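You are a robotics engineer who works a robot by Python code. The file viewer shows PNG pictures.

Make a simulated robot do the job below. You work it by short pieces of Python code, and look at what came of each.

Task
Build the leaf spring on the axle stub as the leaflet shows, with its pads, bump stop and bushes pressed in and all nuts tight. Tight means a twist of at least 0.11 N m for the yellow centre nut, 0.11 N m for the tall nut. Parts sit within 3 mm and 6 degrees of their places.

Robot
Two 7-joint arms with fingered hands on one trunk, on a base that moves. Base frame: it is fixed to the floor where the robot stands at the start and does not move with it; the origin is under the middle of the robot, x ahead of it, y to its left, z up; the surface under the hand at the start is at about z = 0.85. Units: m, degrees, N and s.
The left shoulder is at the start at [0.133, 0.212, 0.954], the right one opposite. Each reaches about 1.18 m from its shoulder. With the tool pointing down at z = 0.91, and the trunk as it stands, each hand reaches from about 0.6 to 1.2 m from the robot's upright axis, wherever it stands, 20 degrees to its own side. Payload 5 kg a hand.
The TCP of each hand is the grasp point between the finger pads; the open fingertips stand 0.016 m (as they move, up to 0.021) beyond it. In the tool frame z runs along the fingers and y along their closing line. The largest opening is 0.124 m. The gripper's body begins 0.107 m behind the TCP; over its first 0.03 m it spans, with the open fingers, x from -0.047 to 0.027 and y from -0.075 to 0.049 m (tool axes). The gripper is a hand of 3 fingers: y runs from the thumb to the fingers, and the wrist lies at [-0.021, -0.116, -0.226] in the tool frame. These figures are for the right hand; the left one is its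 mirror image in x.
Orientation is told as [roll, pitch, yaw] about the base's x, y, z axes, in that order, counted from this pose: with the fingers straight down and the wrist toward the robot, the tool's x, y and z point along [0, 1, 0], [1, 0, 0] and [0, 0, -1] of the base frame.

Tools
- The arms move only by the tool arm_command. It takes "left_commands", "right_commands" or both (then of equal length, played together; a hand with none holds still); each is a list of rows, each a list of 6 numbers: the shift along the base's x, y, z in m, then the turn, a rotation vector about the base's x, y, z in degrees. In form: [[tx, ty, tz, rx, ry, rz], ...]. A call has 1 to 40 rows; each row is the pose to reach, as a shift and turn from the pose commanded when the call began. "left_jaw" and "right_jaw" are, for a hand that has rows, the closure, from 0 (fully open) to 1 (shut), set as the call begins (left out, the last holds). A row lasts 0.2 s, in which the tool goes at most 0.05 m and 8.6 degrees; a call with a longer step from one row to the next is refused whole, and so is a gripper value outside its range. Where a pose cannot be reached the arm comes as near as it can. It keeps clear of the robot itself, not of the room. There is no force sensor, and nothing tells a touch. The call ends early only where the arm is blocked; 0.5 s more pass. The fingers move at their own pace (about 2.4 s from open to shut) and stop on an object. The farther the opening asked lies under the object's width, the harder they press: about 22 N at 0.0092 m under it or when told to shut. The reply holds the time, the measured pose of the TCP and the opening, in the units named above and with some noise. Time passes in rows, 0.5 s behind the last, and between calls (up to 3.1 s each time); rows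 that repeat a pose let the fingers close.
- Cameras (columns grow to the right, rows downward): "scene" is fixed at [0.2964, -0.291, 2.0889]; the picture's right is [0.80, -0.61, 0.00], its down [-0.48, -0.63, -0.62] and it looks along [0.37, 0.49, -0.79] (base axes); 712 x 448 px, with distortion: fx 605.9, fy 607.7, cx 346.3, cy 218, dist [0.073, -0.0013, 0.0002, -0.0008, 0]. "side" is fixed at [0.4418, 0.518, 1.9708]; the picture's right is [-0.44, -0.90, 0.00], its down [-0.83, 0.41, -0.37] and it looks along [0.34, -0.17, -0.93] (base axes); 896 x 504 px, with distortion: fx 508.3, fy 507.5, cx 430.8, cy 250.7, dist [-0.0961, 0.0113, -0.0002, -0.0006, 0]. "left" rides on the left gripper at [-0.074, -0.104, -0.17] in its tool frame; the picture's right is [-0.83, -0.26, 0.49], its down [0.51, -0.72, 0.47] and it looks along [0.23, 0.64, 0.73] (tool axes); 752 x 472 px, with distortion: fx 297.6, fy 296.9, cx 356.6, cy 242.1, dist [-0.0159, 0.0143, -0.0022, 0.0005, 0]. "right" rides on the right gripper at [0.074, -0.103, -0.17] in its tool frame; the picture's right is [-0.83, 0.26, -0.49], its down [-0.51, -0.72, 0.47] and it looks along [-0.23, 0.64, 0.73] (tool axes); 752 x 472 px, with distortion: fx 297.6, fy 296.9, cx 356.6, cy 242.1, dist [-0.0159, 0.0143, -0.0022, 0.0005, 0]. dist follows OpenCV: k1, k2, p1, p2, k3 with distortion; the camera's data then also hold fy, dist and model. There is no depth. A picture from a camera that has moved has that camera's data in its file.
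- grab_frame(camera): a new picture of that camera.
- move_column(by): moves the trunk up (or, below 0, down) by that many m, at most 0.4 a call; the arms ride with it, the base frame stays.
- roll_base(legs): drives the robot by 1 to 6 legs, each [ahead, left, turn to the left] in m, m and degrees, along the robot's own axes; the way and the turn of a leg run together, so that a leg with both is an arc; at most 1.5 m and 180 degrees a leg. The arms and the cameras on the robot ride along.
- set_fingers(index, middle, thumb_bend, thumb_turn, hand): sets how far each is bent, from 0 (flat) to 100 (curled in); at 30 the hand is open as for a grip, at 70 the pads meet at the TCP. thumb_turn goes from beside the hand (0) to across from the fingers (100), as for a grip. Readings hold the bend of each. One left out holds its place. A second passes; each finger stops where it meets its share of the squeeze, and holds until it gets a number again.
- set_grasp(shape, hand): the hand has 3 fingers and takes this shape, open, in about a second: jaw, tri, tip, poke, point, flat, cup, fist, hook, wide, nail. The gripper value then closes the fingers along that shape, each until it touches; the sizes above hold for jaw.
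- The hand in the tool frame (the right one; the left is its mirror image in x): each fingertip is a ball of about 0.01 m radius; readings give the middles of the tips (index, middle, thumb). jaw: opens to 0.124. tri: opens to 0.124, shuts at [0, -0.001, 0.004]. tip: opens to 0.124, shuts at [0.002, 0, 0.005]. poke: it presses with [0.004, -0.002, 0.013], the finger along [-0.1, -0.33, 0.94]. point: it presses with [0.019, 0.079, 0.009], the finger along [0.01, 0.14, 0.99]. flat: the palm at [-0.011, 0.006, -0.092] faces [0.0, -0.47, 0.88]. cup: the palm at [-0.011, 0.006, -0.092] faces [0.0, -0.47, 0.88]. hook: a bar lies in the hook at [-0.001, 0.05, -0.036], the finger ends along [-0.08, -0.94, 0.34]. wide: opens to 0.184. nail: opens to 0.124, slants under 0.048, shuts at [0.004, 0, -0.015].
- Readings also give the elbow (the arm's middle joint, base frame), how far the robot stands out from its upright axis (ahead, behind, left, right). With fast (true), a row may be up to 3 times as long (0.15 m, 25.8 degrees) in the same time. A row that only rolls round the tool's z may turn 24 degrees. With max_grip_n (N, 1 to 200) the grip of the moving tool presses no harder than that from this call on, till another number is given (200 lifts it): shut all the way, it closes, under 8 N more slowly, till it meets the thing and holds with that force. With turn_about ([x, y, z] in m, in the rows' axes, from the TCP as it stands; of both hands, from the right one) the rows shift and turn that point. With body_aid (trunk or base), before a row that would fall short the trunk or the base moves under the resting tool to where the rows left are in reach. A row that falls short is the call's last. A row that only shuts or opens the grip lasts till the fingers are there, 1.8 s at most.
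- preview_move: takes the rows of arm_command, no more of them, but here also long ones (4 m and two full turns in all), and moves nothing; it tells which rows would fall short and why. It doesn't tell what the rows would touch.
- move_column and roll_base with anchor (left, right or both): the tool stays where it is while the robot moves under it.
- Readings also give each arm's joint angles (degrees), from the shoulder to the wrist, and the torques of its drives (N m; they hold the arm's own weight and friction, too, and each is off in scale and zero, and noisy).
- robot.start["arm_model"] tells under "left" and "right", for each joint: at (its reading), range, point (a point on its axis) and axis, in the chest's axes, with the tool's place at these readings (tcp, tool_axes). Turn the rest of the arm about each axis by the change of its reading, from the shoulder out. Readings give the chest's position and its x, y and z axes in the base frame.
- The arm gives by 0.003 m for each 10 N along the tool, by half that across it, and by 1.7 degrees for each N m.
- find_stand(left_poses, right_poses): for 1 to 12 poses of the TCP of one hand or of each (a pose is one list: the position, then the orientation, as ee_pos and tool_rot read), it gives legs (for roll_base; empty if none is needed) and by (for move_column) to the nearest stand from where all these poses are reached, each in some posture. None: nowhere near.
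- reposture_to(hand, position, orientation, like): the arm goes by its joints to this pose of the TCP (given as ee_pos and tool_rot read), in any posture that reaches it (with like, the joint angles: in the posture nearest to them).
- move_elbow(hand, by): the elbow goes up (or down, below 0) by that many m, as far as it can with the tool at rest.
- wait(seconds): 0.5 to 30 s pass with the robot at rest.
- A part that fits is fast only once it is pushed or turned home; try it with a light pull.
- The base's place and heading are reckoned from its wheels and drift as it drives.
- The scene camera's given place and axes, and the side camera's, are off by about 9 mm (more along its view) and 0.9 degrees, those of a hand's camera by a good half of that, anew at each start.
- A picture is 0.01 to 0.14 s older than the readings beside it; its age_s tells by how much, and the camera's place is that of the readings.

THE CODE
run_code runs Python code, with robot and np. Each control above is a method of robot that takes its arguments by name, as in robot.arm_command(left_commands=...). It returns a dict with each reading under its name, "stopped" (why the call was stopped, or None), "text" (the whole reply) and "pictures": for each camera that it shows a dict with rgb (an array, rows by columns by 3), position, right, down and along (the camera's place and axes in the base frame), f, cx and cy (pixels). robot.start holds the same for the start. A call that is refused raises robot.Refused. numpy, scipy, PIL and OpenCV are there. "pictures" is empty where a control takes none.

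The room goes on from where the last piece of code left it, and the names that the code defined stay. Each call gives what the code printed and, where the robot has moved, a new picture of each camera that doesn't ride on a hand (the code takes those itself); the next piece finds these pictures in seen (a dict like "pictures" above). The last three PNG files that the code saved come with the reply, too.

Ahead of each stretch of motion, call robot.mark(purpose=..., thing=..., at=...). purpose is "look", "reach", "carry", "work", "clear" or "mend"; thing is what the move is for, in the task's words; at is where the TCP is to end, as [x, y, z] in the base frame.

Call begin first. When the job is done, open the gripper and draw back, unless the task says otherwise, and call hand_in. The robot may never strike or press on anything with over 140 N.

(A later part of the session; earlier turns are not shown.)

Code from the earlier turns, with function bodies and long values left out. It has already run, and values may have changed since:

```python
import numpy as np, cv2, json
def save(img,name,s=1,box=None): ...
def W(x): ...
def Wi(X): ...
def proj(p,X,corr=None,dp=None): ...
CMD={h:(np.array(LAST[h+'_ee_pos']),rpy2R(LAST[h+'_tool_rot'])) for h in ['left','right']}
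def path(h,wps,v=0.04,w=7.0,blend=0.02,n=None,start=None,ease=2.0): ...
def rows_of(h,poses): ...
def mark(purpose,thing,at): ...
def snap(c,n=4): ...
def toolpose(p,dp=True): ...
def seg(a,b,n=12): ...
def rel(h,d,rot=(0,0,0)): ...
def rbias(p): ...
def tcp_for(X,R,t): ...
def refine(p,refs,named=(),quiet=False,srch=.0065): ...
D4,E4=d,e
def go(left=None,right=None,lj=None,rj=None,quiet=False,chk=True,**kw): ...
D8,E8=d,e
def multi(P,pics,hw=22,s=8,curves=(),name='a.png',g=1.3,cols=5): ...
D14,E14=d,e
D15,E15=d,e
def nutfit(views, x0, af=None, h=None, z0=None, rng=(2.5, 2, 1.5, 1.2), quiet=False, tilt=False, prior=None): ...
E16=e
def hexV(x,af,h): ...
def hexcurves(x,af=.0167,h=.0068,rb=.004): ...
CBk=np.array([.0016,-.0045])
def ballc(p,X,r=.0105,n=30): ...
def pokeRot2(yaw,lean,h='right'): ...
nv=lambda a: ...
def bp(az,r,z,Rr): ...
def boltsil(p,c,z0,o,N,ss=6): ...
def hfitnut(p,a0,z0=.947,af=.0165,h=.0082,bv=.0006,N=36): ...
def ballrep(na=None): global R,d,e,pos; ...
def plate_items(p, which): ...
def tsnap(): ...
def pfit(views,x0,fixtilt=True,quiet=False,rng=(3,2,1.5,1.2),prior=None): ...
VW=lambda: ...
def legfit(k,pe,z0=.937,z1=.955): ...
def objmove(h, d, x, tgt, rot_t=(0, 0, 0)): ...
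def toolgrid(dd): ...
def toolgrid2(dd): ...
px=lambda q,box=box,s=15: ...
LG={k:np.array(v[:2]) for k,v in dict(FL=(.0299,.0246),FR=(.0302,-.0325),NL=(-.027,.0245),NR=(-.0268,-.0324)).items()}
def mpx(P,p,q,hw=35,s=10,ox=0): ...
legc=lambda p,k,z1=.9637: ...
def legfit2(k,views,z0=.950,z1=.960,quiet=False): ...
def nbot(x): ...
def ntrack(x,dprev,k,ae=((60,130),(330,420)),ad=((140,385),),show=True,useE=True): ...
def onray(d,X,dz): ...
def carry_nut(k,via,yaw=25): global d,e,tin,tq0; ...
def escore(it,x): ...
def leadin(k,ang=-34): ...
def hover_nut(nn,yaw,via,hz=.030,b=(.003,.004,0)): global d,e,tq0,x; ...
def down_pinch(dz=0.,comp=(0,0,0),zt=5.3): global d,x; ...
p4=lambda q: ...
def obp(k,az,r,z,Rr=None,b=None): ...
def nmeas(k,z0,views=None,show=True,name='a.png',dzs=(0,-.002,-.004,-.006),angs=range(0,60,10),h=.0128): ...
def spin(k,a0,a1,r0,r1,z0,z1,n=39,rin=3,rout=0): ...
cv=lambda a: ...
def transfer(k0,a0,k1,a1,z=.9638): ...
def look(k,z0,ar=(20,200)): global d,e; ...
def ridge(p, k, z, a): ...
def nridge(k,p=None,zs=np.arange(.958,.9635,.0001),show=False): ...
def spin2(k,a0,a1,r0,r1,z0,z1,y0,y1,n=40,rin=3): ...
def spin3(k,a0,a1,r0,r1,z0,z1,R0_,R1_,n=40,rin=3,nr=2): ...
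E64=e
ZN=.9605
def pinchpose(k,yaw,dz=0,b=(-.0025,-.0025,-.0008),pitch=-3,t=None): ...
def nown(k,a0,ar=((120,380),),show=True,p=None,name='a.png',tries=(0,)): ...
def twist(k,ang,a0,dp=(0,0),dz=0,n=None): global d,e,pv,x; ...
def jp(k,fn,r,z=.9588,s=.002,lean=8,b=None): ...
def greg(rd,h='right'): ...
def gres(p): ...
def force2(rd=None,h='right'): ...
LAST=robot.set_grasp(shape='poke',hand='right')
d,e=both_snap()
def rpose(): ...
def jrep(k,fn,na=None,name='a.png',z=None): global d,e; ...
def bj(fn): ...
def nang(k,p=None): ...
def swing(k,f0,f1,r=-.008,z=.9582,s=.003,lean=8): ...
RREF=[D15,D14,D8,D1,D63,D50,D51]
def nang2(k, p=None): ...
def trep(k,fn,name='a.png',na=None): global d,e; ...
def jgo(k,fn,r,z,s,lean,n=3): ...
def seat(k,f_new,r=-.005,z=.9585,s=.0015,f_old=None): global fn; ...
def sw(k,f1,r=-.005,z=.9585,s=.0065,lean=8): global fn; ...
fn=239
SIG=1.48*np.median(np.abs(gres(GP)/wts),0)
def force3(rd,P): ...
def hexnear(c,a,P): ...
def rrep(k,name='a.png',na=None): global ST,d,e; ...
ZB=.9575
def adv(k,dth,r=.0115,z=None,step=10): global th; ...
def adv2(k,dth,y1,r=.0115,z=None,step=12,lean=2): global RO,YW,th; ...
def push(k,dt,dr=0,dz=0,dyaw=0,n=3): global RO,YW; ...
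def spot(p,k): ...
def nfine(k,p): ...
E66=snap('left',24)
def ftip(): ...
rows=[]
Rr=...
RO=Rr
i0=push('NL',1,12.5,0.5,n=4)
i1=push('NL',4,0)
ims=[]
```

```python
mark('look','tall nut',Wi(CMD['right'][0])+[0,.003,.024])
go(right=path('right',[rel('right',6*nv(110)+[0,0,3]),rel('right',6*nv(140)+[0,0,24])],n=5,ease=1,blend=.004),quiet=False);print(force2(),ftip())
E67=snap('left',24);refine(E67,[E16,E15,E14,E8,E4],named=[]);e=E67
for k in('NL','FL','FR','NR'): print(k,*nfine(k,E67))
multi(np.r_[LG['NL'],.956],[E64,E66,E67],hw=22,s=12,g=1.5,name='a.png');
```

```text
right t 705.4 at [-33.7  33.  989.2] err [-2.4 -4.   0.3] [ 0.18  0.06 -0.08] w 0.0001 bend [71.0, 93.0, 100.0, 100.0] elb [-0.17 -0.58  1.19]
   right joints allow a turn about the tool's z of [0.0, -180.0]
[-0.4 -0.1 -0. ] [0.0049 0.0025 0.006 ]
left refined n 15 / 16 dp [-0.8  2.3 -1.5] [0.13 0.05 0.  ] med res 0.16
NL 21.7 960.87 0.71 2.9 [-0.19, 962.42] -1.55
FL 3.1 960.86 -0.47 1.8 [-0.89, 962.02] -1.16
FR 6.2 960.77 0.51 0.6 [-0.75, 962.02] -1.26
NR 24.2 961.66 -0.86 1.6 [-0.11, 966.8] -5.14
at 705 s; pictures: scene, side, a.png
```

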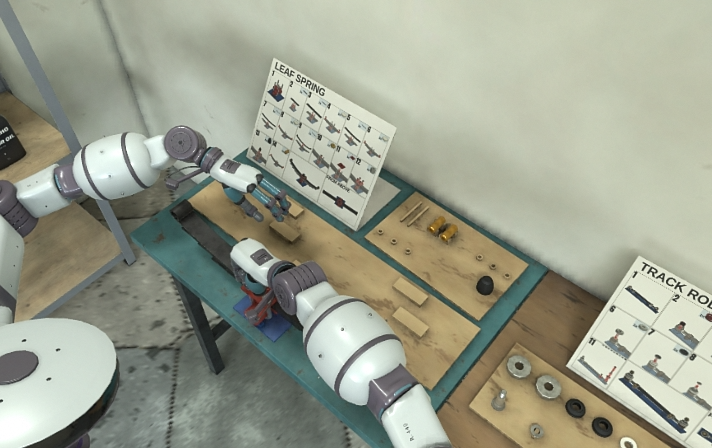

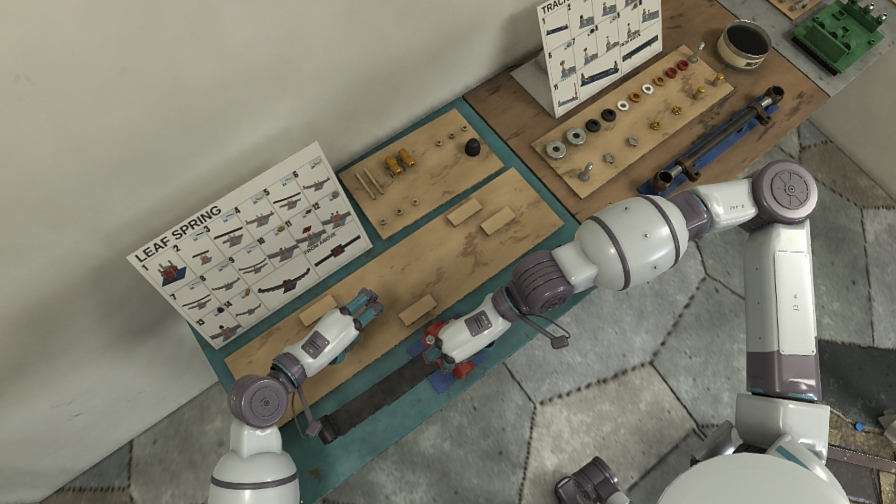

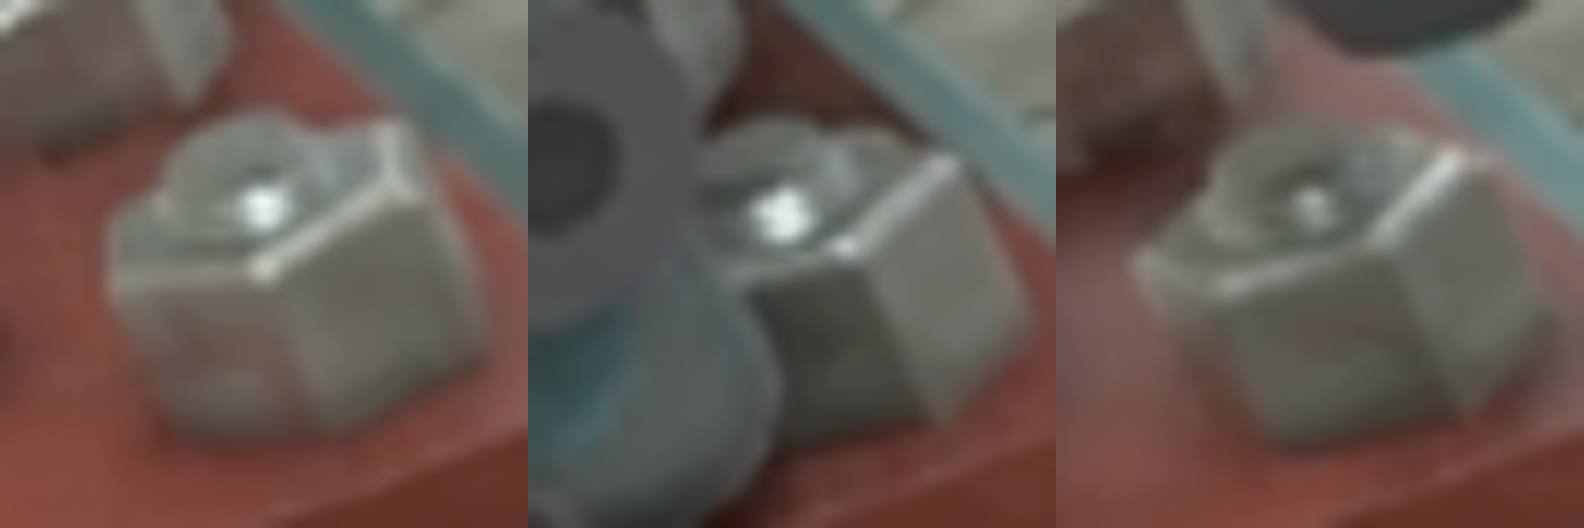

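```python
TOFF=np.array([-.001,.002,.004]);tb=np.array([.0035,.0037,.0082]);ZB=.9575
def ftip(): return np.array(LAST['right_fingertips'][0])+TOFF
def bpad(y):
    t=np.clip((y-20)/70,0,1.2);return np.array([-.003,-.0028,-.0012])*(1-t)+np.array([-.003,-.0056,-.0022])*t
def pp(k,t,r,s=0,z=None,lean=-3):
    Rr=pokeRot2(t-9,lean);return (tcp_for(np.r_[LG[k],z or ZB]+r*nv(t)+s*nv(t-90),Rr,tb)-bpad(t-9),Rr)
def hexedges(k,a,p,zt=ZN):
    V=hexV(np.r_[LG[k],zt,a,0,0],.0164,.0132);return [np.vstack([seg(V[i],V[(i+1)%6],10) for i in range(6)]),np.vstack([seg(V[6+i],V[6+(i+1)%6],5) for i in range(6)]+[seg(V[i],V[6+i],5) for i in range(6)])]
def prep(k,a_exp,name=None):
    global d,e,ST
    e=snap('left',8); refine(e,[E16,E15,E14,E8,E4],named=[],quiet=True);d=snap('right',8);refine(d,RREF,quiet=True)
    pos,R=toolpose(d);ft=ftip();B=pos+R@ft;Bk=Wi(B);Br=Bk-np.r_[LG[k],0];azb=np.degrees(np.arctan2(Br[1],Br[0]))
    m=nang2(k);a=m[0]-1 if m[3]>1.2 else a_exp
    dd,Q,t=hexnear(LG[k],a,Bk);F=force3(LAST,np.r_[Q,Bk[2]])[0];rc=Q-LG[k];tau=-(rc[0]*F[1]-rc[1]*F[0]);Ft=F@nv(azb-90)
    nrm=np.degrees(np.arctan2(*(Q-Bk[:2])[::-1]));fr=(np.degrees(np.arctan2(F[1],F[0]))-nrm+180)%360-180
    print('t',LAST['clock'],'nl',d.get('nl'),'ball az %.1f R %.1f z %.1f'%(azb,np.hypot(*Br[:2])*1000,Br[2]*1000),'tip',np.round(ft*1000),'F r,t,z',np.round([-F@nv(azb),Ft,F[2]],1),'nut',[float(q) for q in m],'used %.0f gap %.1f s %.1f fric %.0f tau %.3f (round %.3f)'%(a%60,dd*1000,(.5-t)*9.47,fr,tau,Ft*.0088))
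    ST=dict(az=azb,a=a,tau=tau,Ft=Ft,F=F,R=np.hypot(*Br[:2]),z=Br[2],B=Bk,seen=m[3]>1.2)
    return multi(np.r_[LG[k],.957]+.003*nv(azb),[e,d],hw=32,s=8,g=1.7,curves=lambda p:[ballc(p,B,.0088)]+hexedges(k,a,p),name=name)
th=79
rows=path('right',[pp('NL',th,.0225,z=.975),pp('NL',th,.0215),pp('NL',th,.016),pp('NL',th,.0075)],n=11,ease=1,blend=.003)
print(robot.preview_move(right_commands=rows_of('right',rows+[(W(a),b) for a,b in[pp('NL',t,.0075,.006) for t in np.arange(th-7,-5,-7)]]))['text'][:200])
mark('work','tall nut',pp('NL',20,.015)[0])
go(right=rows,quiet=False);i0=prep('NL',19);save(i0,'a.png')
```

```text
every row is in reach
right fingertips at the last pose, as now bent (base frame): [[0.581, 0.416, 0.962], [0.561, 0.391, 1.016], [0.562, 0.413, 1.013]]
right t 708.1 at [-24.3  29.3 965.4] err [-3.7  0.2 -0.5] [-0.07 -0.04  0.28] w 0.0001 bend [65.0, 93.0, 100.0, 100.0] elb [-0.17 -0.56  1.25]
   right joints allow a turn about the tool's z of [0.0, 0.0]
t 708.1 nl 29 ball az 72.8 R 18.2 z 959.1 tip [ 1. 12. 10.] F r,t,z [10.3  4.2 -1.6] nut [6.0, 960.9, -0.3, 0.2] used 19 gap 9.9 s 2.0 fric 16 tau 0.046 (round 0.037)
at 708 s; pictures: scene, side, a.png
```

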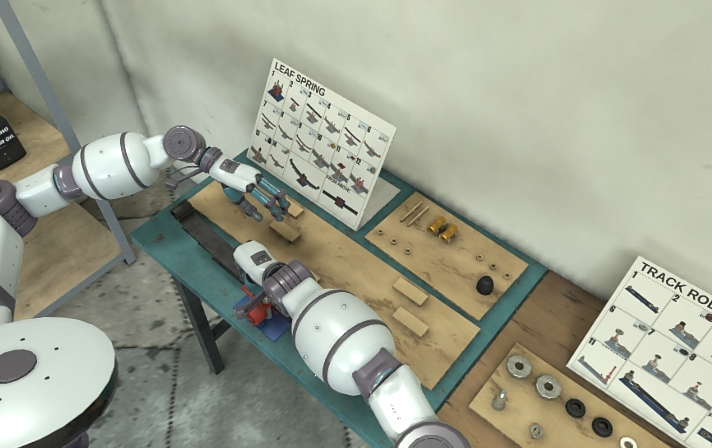

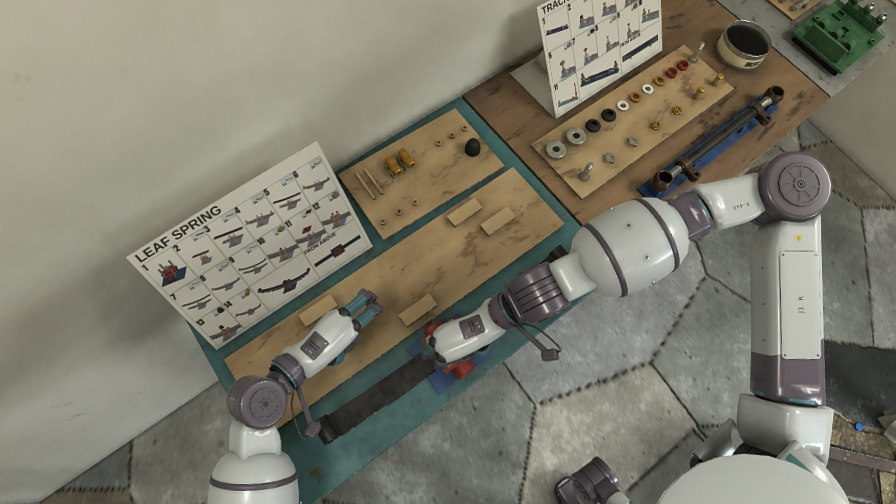

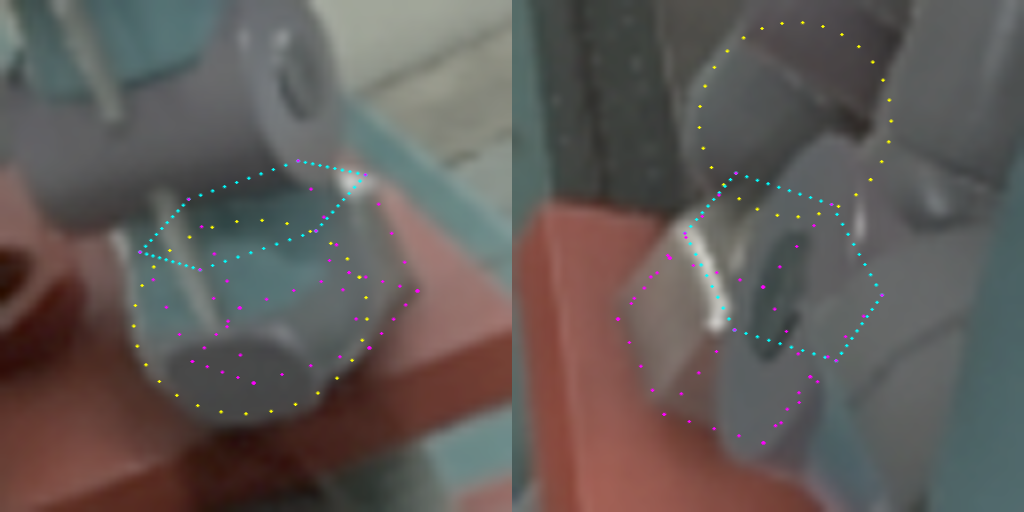

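```python
def ownang(k,p=None,a0=None):
    # nut angle from the hand camera: left-hand silhouette plus the bevel ridges
    p=p or d;G=cv2.GaussianBlur(p['rgb'].astype(np.float32),(0,0),.5);G=G/G.max();Gm=G.mean(2);c0=proj(p,W(np.r_[LG[k],.955]));out=[]
    def samp(I,uv): return cv2.remap(I,uv[:,0:1].astype(np.float32),uv[:,1:2].astype(np.float32),cv2.INTER_LINEAR).reshape(len(uv),-1)
    for a in np.arange(0,60,1.5):
        V=hexV(np.r_[LG[k],ZN,a,0,0],.0164,.0132);uv=proj(p,V);U2=proj(p,hexV(np.r_[LG[k],ZN,a,0,0],.0158,.0132));hh=cv2.convexHull(uv.astype(np.float32),returnPoints=False)[:,0]
        t=np.linspace(.12,.88,7)[:,None];E_=[(uv[i]+t*(uv[j]-uv[i]),uv[j]-uv[i]) for i,j in zip(hh,np.roll(hh,-1))];Rr=[(U2[i]+t*(U2[(i+1)%6]-U2[i]),U2[(i+1)%6]-U2[i]) for i in range(6)]
        def pack(L,xm):
            P=np.vstack([q for q,_ in L]);N=np.vstack([np.tile([v[1],-v[0]],(7,1))/np.linalg.norm(v) for _,v in L]);Wt=np.concatenate([np.full(7,np.linalg.norm(v)/7) for _,v in L]);m=P[:,0]<c0[0]+xm;return P[m],N[m],Wt[m]
        P,N,Wt=pack(E_,-4);P2,N2,W2=pack(Rr,-2.5);best=(-9,)
        for dx in np.arange(-2,2.1,.5):
            for dy in np.arange(-2,2.1,.5):
                o=np.array([dx,dy]);s=(np.linalg.norm(samp(G,P+o+.8*N)-samp(G,P+o-.8*N),axis=1)*Wt).sum()
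                if len(P2): s+=((samp(Gm,P2+o)-.5*samp(Gm,P2+o+1.5*N2)-.5*samp(Gm,P2+o-1.5*N2))[:,0]*W2).sum()*1.5
                if s>best[0]: best=(s,a,dx,dy)
        out.append(best)
    out.sort(reverse=True);return [round(float(q),1) for q in out[0]]
print(ownang('NL'))
def psw(k,dth,r=.0055,s=.004,z=None,a_exp=None):
    global th
    n=max(2,int(np.ceil(dth/8.)));go(right=[(W(a),b) for a,b in[pp(k,t,r,s,z) for t in np.linspace(th,th-dth,n+1)[1:]]],quiet=True);th-=dth
    if LAST['stopped']: print('STOPPED')
    print('cmd az',th,end=' ');im=prep(k,ST['a'] if a_exp is None else a_exp);print('   own',ownang(k));return im
i1=psw('NL',10,z=.957);save(i1,'a.png')
```

```text
[7.9, 13.5, -0.5, -0.5]
cmd az 69 t 709.0 nl 37 ball az 42.6 R 16.5 z 957.7 tip [ 2. 10.  9.] F r,t,z [11.5  2.8  0.9] nut [9.0, 960.9, 0.3, 1.7] used 8 gap 7.1 s 4.7 fric 8 tau 0.035 (round 0.025)
   own [11.0, 15.0, -0.5, -1.0]
at 709 s; pictures: scene, side, a.png
```

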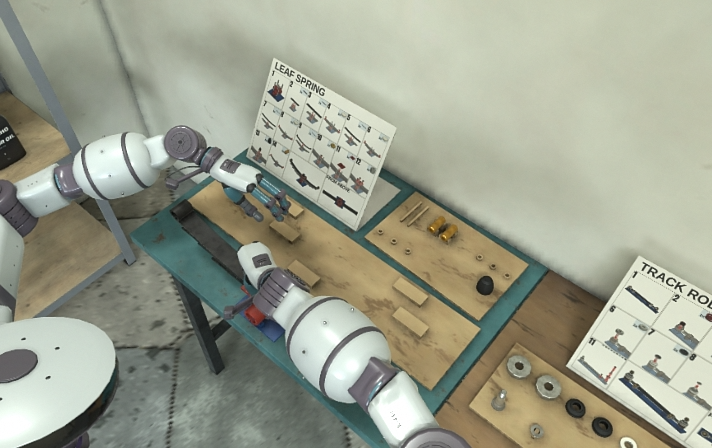

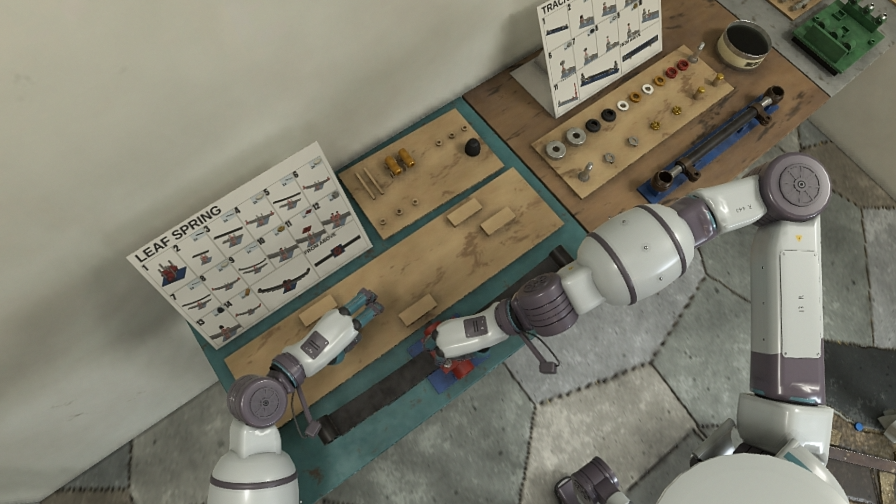

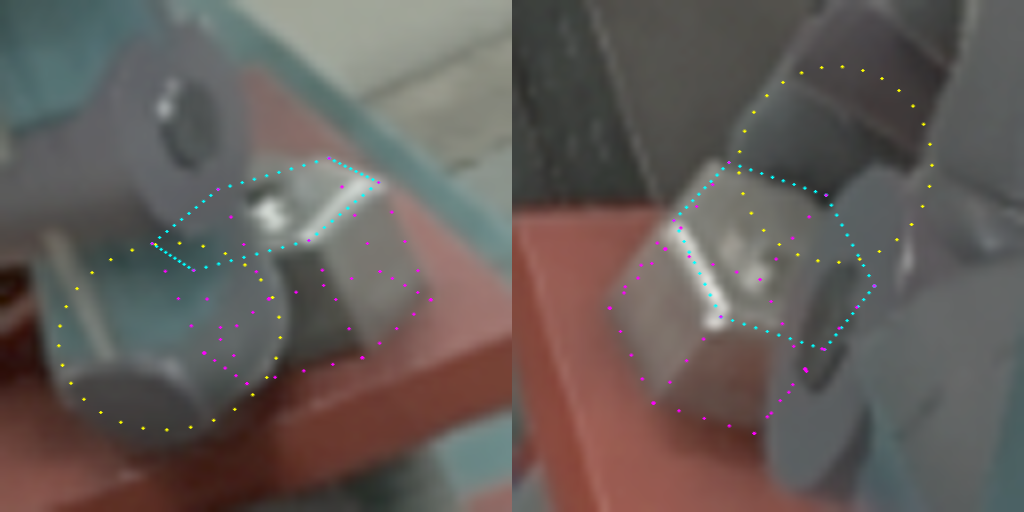

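```python
ims=[]
for k in(44,45,49,40):
    p=globals()['E%d'%k];dd=globals()['D%d'%k];pos,R=toolpose(dd);ft=np.array(p['rd']['right_fingertips'][0])+TOFF
    B=pos+R@ft;print(k,np.round((Wi(B)-np.r_[CBk,0])*1000,1),force2(p['rd']),np.round(ft*1000))
    ims.append(multi(Wi(B)+[0,0,.010],[p],hw=42,s=8,g=2.0,curves=[ballc(p,B,.0088),seg(B-[0,0,.02],B+[0,0,.03],11)],name=None))
save(np.vstack([np.hstack(ims[:2]),np.hstack(ims[2:])]),'a.png')
```

```text
44 [-14.1   3.  951.2] [ 23.9   8.5 -15.7] [ 5. -9.  2.]
45 [ -6.   17.9 950. ] [ 27.   -7.8 -16.4] [  8. -12.  -0.]
49 [ 15.7  -2.5 946.2] [-8.6 -0.  -3.5] [2. 7. 9.]
40 [-10.1 -10.2 945.6] [29.5 37.9 -6.6] [4. 3. 8.]
at 709 s; pictures: a.png
```

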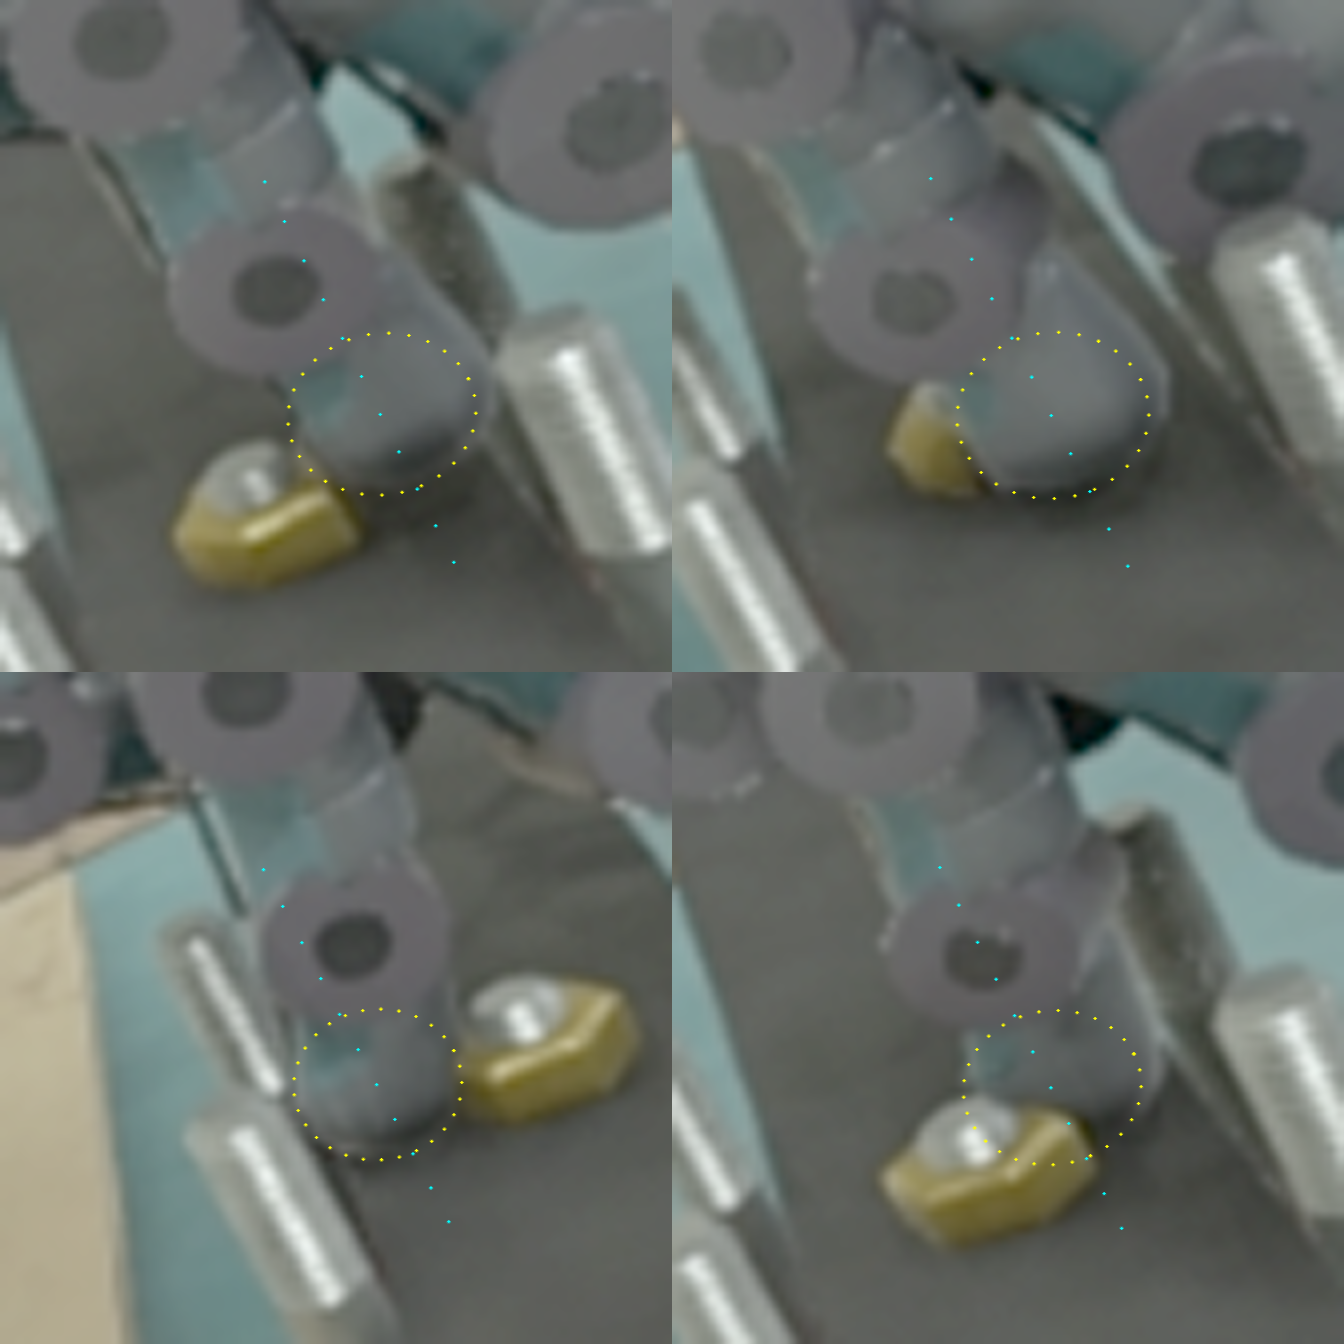

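```python
def ymeas(p):
    best=[]
    for a0 in range(0,60,10):
        x,it=nutfit([(p,(20,200))],np.r_[CBk,.9468,a0,.0161,.008],af=.0161,h=.008,rng=(2,1.5,1.5,1.2),quiet=True,prior=lambda x:[(x[0]-CBk[0])/.0005,(x[1]-CBk[1])/.0001,(x[2]-.9468)/.0005])
        it2=list(it);best.append((escore(it2,x),x))
    return max(best,key=lambda a:a[0])[1]
ims=[];YA={}
for k in range(23,53):
    p=globals().get('E%d'%k);dd=globals().get('D%d'%k)
    x=ymeas(p);YA[k]=x[3]%60
    if dd is None: print(k,'ang',round(x[3]%60));continue
    pos,R=toolpose(dd);ft=np.array(p['rd']['right_fingertips'][0])+TOFF;Bk=Wi(pos+R@ft);Br=Bk-np.r_[CBk,0]
    gap,Q,t=hexnear(np.array(CBk),x[3],Bk);F=force3(p['rd'],np.r_[Q,.947])[0];rc=Q-CBk;tau=-(rc[0]*F[1]-rc[1]*F[0])
    print(k,p['rd']['clock'],'ang %.0f'%(x[3]%60),'nl',dd.get('nl'),'ball az %.0f R %.1f z %.1f'%(np.degrees(np.arctan2(Br[1],Br[0]))%360,np.hypot(*Br[:2])*1000,Br[2]*1000),'F',np.round(F,1),'Faz %.0f'%((np.degrees(np.arctan2(F[1],F[0]))+180)%360),'s %.1f tau %.3f'%((.5-t)*9.3,tau))
ims=[multi(np.r_[CBk,.946],[globals()['E%d'%k]],hw=20,s=5,g=1.6,name=None) for k in range(23,53)]
for im,k in zip(ims,range(23,53)): cv2.putText(im,str(k),(3,16),0,.6,(255,255,255),2)
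save(np.vstack([np.hstack(ims[i:i+6]) for i in range(0,30,6)]),'a.png')
```

```text
23 395.6 ang 57 nl 17 ball az 338 R 24.2 z 949.0 F [ 0.   2.1 -4.9] Faz 270 s -4.7 tau -0.017
24 402.4 ang 20 nl 27 ball az 14 R 26.3 z 973.1 F [ 0.2  0.2 -0.8] Faz 231 s 3.0 tau -0.002
25 406.6 ang 37 nl 51 ball az 349 R 13.8 z 950.4 F [ 2.1 -1.5 -7.9] Faz 145 s -2.8 tau 0.011
26 413.0 ang 25 nl 29 ball az 22 R 21.0 z 948.2 F [ 2.8  1.4 -3.9] Faz 206 s 1.1 tau -0.004
27 420.3 ang 44 nl 31 ball az 23 R 17.6 z 950.1 F [  7.1   2.9 -21.3] Faz 202 s 4.7 tau -0.011
28 422.4 ang 53 nl 50 ball az 353 R 15.1 z 948.9 F [  2.1   0.3 -16.7] Faz 187 s -0.1 tau -0.004
29 428.3 ang 30 nl 21 ball az 24 R 16.7 z 951.4 F [-1.2  0.2 -4.1] Faz 352 s 1.8 tau -0.005
30 ang 27
31 ang 25
32 432.7 ang 10 nl 20 ball az 66 R 22.2 z 945.6 F [ 0.  -0.2 -1. ] Faz 92 s 1.4 tau 0.001
33 434.2 ang 37 nl 15 ball az 50 R 16.0 z 948.9 F [-2.3 -6.7 -1.7] Faz 71 s -3.5 tau 0.012
34 435.3 ang 13 nl 15 ball az 77 R 19.0 z 945.7 F [-0.3 -0.8 -1. ] Faz 69 s -1.3 tau -0.002
35 437.0 ang 11 nl 11 ball az 34 R 16.6 z 946.6 F [-6.  -7.2 -1.8] Faz 50 s 4.7 tau 0.014
36 439.2 ang 47 nl 18 ball az 289 R 21.0 z 947.1 F [-0.4  0.2 -1.1] Faz 339 s -0.8 tau 0.003
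37 441.0 ang 48 nl 16 ball az 278 R 15.5 z 946.3 F [-7.8 25.7 -7.2] Faz 287 s 2.7 tau 0.071
38 442.1 ang 48 nl 15 ball az 275 R 16.0 z 945.7 F [-12.7  38.7 -10. ] Faz 288 s 3.5 tau 0.144
39 443.8 ang 25 nl 10 ball az 244 R 15.9 z 945.7 F [ 5.5 44.4 -7.1] Faz 263 s -4.7 tau 0.200
40 445.7 ang 20 nl 35 ball az 225 R 14.3 z 945.6 F [29.  37.  -6.7] Faz 232 s -4.7 tau 0.015
41 449.7 ang 24 nl 11 ball az 257 R 21.3 z 946.7 F [-0.1  0.6 -0.5] Faz 280 s 2.5 tau 0.003
42 451.5 ang 22 nl 8 ball az 261 R 17.6 z 947.7 F [ 1.7 15.7 -1.3] Faz 264 s 0.5 tau 0.011
43 454.2 ang 34 nl 11 ball az 232 R 15.3 z 949.8 F [11.  26.2 -9.9] Faz 247 s -4.7 tau 0.016
44 456.6 ang 32 nl 10 ball az 168 R 14.4 z 951.2 F [ 23.5   8.5 -16.8] Faz 200 s -4.0 tau 0.085
45 458.5 ang 31 nl 11 ball az 109 R 18.9 z 950.0 F [ 26.7  -7.6 -17.5] Faz 164 s -4.7 tau 0.180
46 460.1 ang 24 nl 13 ball az 101 R 17.1 z 947.2 F [ 18.  -34.1  -8.1] Faz 118 s -4.7 tau 0.028
47 462.2 ang 24 nl 23 ball az 185 R 24.4 z 950.6 F [ 0.4 -0.  -0.2] Faz 179 s -4.7 tau 0.000
48 464.1 ang 50 nl 11 ball az 83 R 19.0 z 946.5 F [ 1.6 -0.8 -1.9] Faz 154 s 4.7 tau 0.016
49 465.9 ang 43 nl 11 ball az 351 R 15.9 z 946.2 F [-8.5 -0.1 -3.3] Faz 1 s -2.0 tau 0.004
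50 469.1 ang 28 nl 3 ball az 270 R 22.6 z 947.6 F [ 0.2 -0.3  0.1] Faz 114 s -0.9 tau -0.001
51 471.5 ang 28 nl 3 ball az 273 R 15.3 z 947.1 F [  3.7  47.9 -22.7] Faz 266 s -1.1 tau -0.075
52 473.2 ang 25 nl 6 ball az 245 R 13.7 z 951.5 F [  2.8  37.9 -16.4] Faz 266 s 4.6 tau 0.184
at 709 s; pictures: a.png
```

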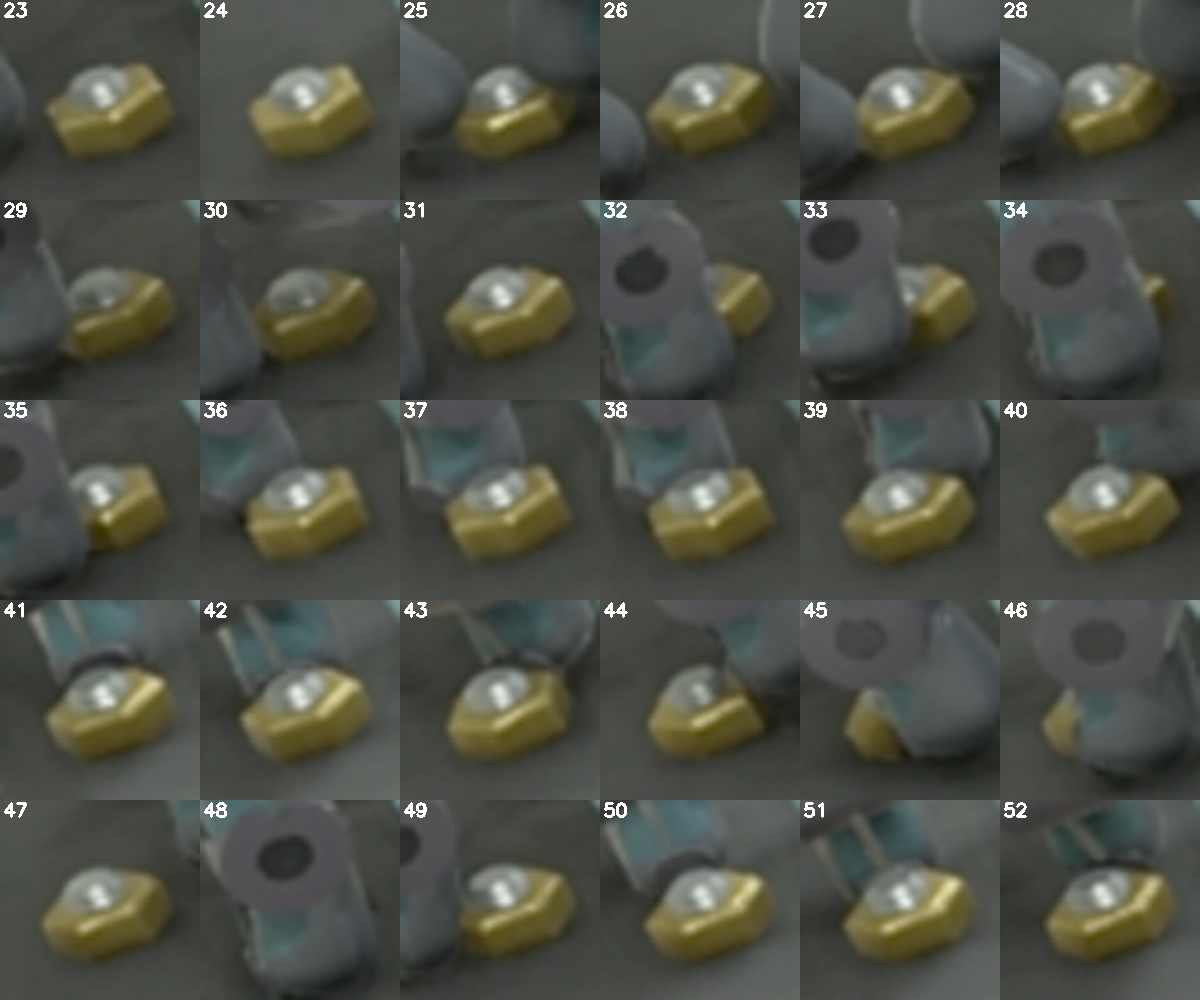

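```python
def trep(k,fn,name='a.png',na=None):
    global d,e,ST
    e=snap('left',8); refine(e,[E16,E15,E14,E8,E4],named=[],quiet=True);d=snap('right',8);refine(d,RREF,quiet=True)
    pos,R=toolpose(d);ft=ftip();B=pos+R@ft;Br=Wi(B)-np.r_[LG[k],0]
    m=nang2(k);a=m[0]-1 if na is None else na;azb=np.degrees(np.arctan2(Br[1],Br[0]))%360
    lag=(a+30-fn+25)%60-25;cs_=fn+lag-30;rc=.00947*nv(cs_);F=force3(LAST,np.r_[LG[k],.958]+rc)[0];tau=-(rc[0]*F[1]-rc[1]*F[0])
    print(f't {LAST["clock"]} fn {fn:.0f} nl',d.get('nl'),'ball n,s,z',np.round([Br@nv(fn)*1000,Br@nv(fn-90)*1000,Br[2]*1000],1),'tip',np.round(ft*1000),'F n,s,z',np.round([-F@nv(fn),F@nv(fn-90),F[2]],1),'nut',[float(q) for q in m],'lag %.0f'%lag,'tau at corner %.3f'%tau)
    ST=dict(a=a,lag=lag,tau=tau,N=-F@nv(fn),Fs=F@nv(fn-90),s=Br@nv(fn-90),n=Br@nv(fn),z=Br[2],sc=m[3])
    cv=lambda p:[ballc(p,B,.0088),hexcurves(np.r_[LG[k]+[m[2]/1000*(p is e),0],m[1]/1000,m[0],0,0],.0158,.013,.0045)[0]]
    return multi(np.r_[LG[k],.958]+.005*nv(fn),[e],hw=34,s=7,g=1.7,curves=cv,name=name)
def sw(k,f1,r=-.004,z=.9585,s=.004,lean=10):
    global fn
    n=int(np.ceil((fn-f1)/8.3));go(right=[(W(a),b) for a,b in[jp(k,f,r,z,s,lean,bj(f)) for f in np.linspace(fn,f1,n+1)[1:]]],quiet=True);fn=f1
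    if LAST['stopped']: print('STOPPED')
    return trep(k,fn,name=None)
fn=282
mark('reach','tall nut',jp('NL',fn,.022)[0])
go(right=path('right',[pp('NL',th,.022,.008),pp('NL',th+8,.022,.008,z=.978),jp('NL',fn,.0235,.978,.0015,3),jp('NL',fn,.0232,.9595,.0015,3)],v=.014,w=7,blend=.006),quiet=False)
i0=trep('NL',fn)
```

```text
right t 712.1 at [-18.    1.1 965.7] err [-2.5 -2.4  1.1] [ 0.05  0.03 -0.22] w 0.0001 bend [71.0, 93.0, 100.0, 100.0] elb [-0.13 -0.55  1.09]
   right joints allow a turn about the tool's z of [240.0, -140.0]
refine: no landmarks
t 712.1 fn 282 nl None ball n,s,z [ 20.6   1.1 962. ] tip [5. 3. 7.] F n,s,z [-0.3  0.2  0.1] nut [11.0, 960.9, 0.3, 2.1] lag -2 tau at corner -0.000
at 712 s; pictures: scene, side, a.png
```

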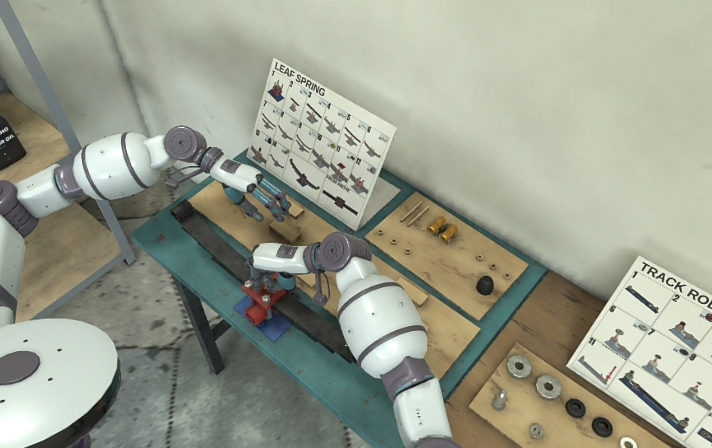

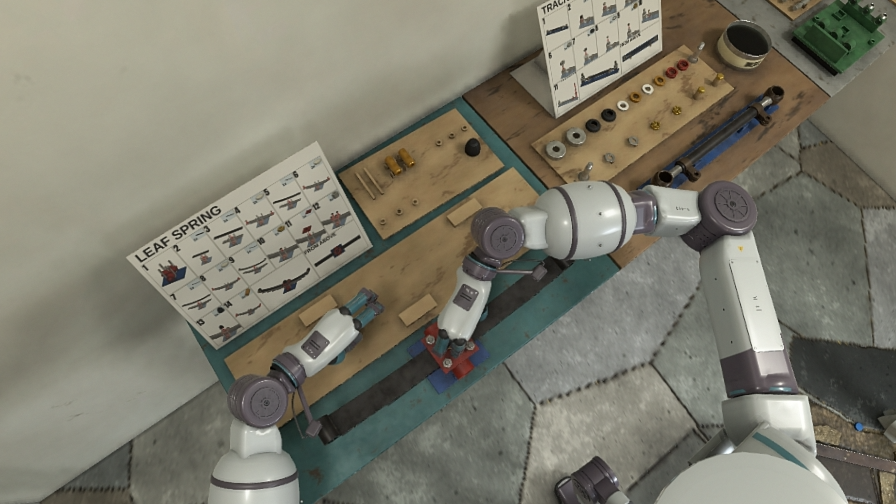

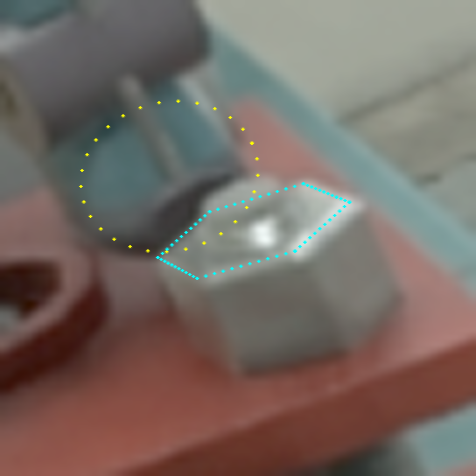

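```python
mark('work','near-left tall nut',jp('NL',150,-.004,.9582,.004,10,bj(150))[0])
go(right=path('right',[jp('NL',282,.015,.9585,.0015,4,bj(282)),jp('NL',282,-.004,.9582,.0015,10,bj(282))],n=7,ease=1,blend=0),quiet=True)
print(LAST['stopped']);trep('NL',fn)
```

```text
None
t 714.0 fn 282 nl 3 ball n,s,z [ 14.8   0.2 957.7] tip [ 7. -9.  4.] F n,s,z [21.4  0.6 -9.2] nut [12.0, 960.9, 0.3, 2.4] lag -1 tau at corner 0.109
at 714 s; pictures: scene, side, a.png
```

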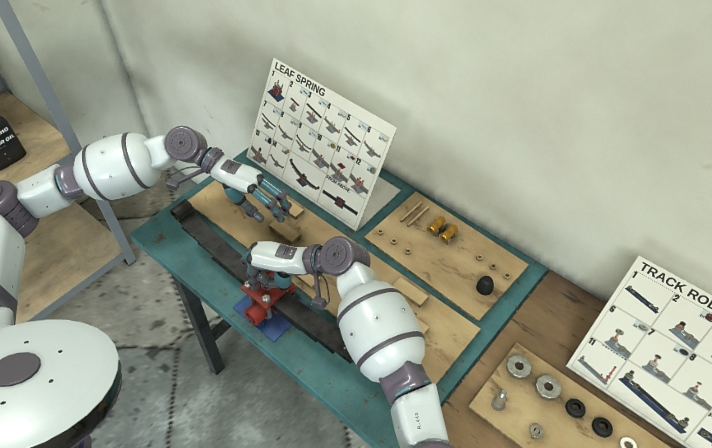

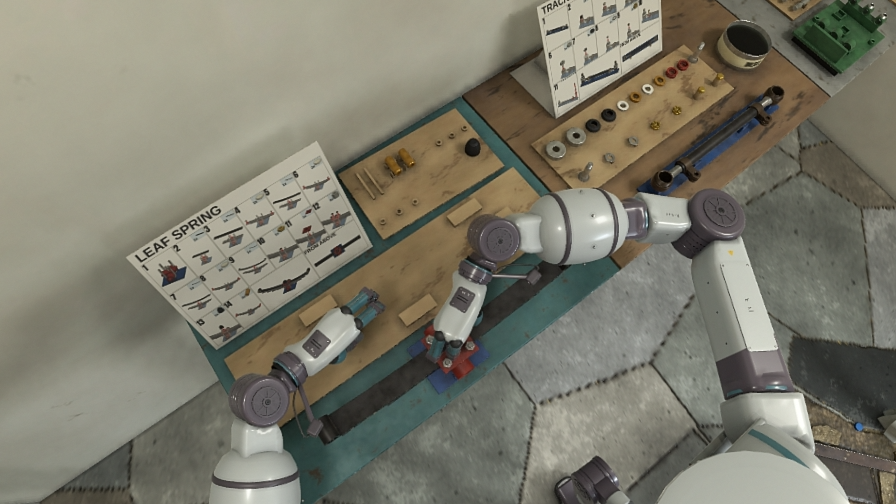

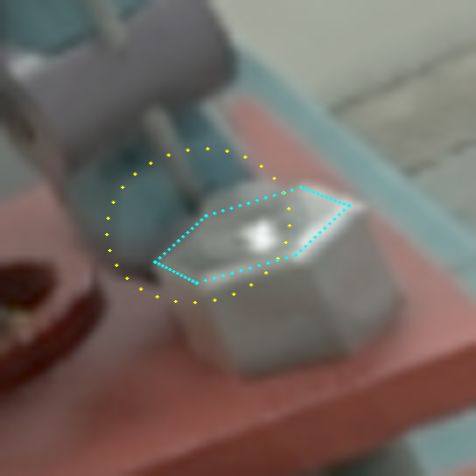

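```python
im=sw('NL',249,r=-.006);save(im,'a.png') if im is not None and not isinstance(im,str) else None
```

```text
t 715.3 fn 249 nl 24 ball n,s,z [ 16.7  -4.6 958. ] tip [ 6. -8.  4.] F n,s,z [35.9 19.4 -5.7] nut [7.0, 960.9, 0.3, 2.6] lag 27 tau at corner 0.201
at 715 s; pictures: scene, side, a.png
```

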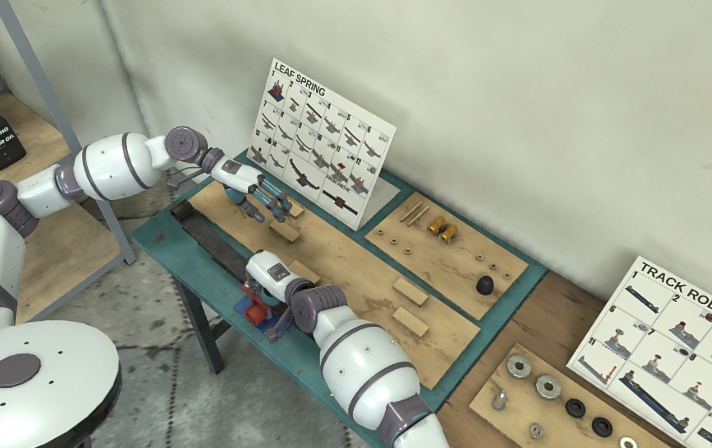

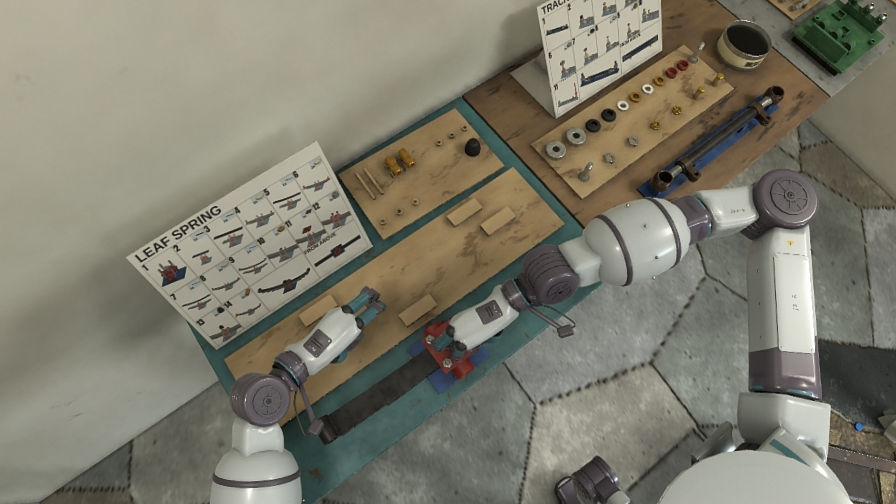

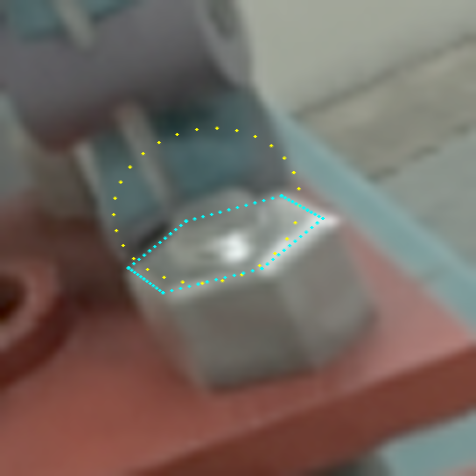

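```python
print(SIG)
for i in range(4):
    r=robot.grab_frame(camera='right')
    if 'right_joint torques' in r:
        print([np.round(x,3) for x in force3(r,np.r_[LG['NL'],.958])])
print([np.round(x,3) for x in force3(LAST,np.r_[LG['NL'],.958])])
print(LAST['text'][:1500])
e=snap('left',8); refine(e,[E16,E15,E14,E8,E4],named=[],quiet=True);d=snap('right',8);refine(d,RREF,quiet=True)
multi(np.r_[LG['NL'],.958]+.005*nv(fn),[e,d],hw=40,s=6,g=1.7,name='a.png')
```

```text
[0.9273 0.5621 0.63   0.5359 0.1502 0.1333 0.0633]
[array([-5.246, 40.388, -5.071]), array([-0.4,  0.6, -1.1,  0.1,  0.5,  0.5,  0.3]), np.float64(0.129), array([0.595, 1.095, 0.939, 0.163])]
clock: 715.3
left_ee_pos: [0.7108, 0.5273, 0.9951]
left_tool_rot: [-0.1, -34.9, -64.7]
left_gripper_width: 0.0576
left_shape: jaw
left_bend: [51.0, 51.0, 51.0, 100.0]
left_fingertips: [[-0.0073, 0.0391, 0.0044], [0.0143, 0.0384, 0.0046], [-0.0004, -0.0398, 0.0035]]
left_joint angles: [103.4, 61.8, -59.8, 101.5, 134.5, -49.0, -54.5]
left_joint torques: [35.11, 9.14, 16.4, 1.17, 0.81, 1.03, 0.1]
left_elbow: [0.2274, 0.8966, 1.024]
right_ee_pos: [0.5837, 0.41, 0.9665]
right_tool_rot: [6.3, -29.1, 86.7]
right_gripper_width: 0.0001
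right_shape: poke
right_bend: [74.0, 93.0, 100.0, 100.0]
right_fingertips: [[0.0066, -0.0097, -0.0002], [-0.0132, -0.0041, -0.0565], [0.0069, -0.0066, -0.0489]]
right_joint angles: [135.4, 48.6, -101.3, 123.1, 116.8, -18.8, -19.4]
right_joint torques: [28.09, -18.6, 23.78, 3.97, 2.06, 4.7, 0.48]
right_elbow: [0.5381, -0.2322, 1.1506]
right joints allow a turn about the tool's z of: [0.0, -180.0]
trunk travel left (down, up): [-0.292, 0.272]
robot x, y, heading: [0.0033, 0.2274, 10.6]
stands out: [0.785, 0.295, 0.706, 0.634]
chest position: [0.0871, 0.239, 1.1118]
chest axes: [[0.8006, 0.1501, -0.58], [-0.1816, 0.9834, 0.0039], [0.571, 0.1022, 0.8146]]
at 715 s; pictures: a.png
```

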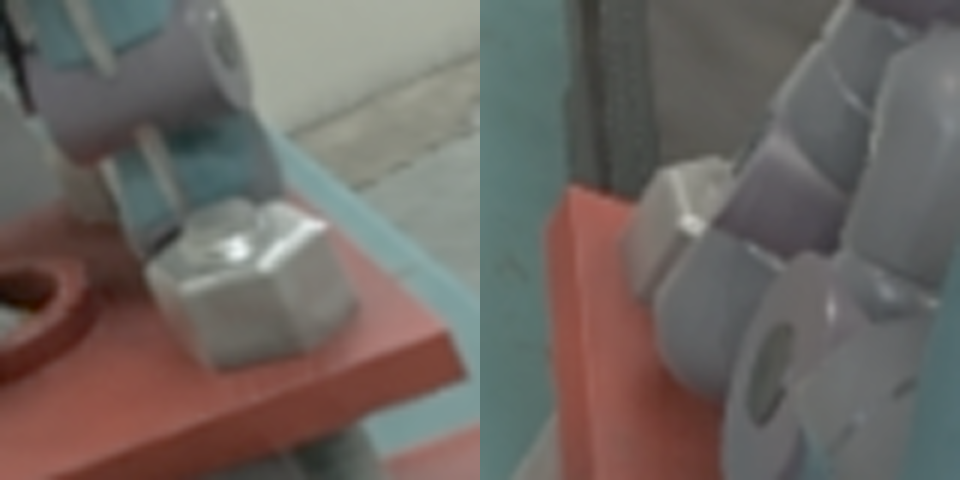

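```python
im=sw('NL',232,r=-.005,s=.006);save(im,'a.png') if im is not None and not isinstance(im,str) else None
print([np.round(x,3) for x in force3(LAST,np.r_[LG['NL'],.958])])
```

```text
t 716.7 fn 232 nl 31 ball n,s,z [ 11.1  13.7 957.4] tip [ 5. -3.  5.] F n,s,z [ 29.6 -13.6   2.1] nut [46.0, 960.3, -0.0, 2.9] lag 23 tau at corner -0.094
[array([28.982, 15.159,  1.962]), array([ 0.9, -0.7, -0.2,  2.3, -1.2,  0.4, -4.1]), np.float64(-0.581), array([0.847, 1.364, 0.88 , 0.13 ])]
at 717 s; pictures: scene, side, a.png
```

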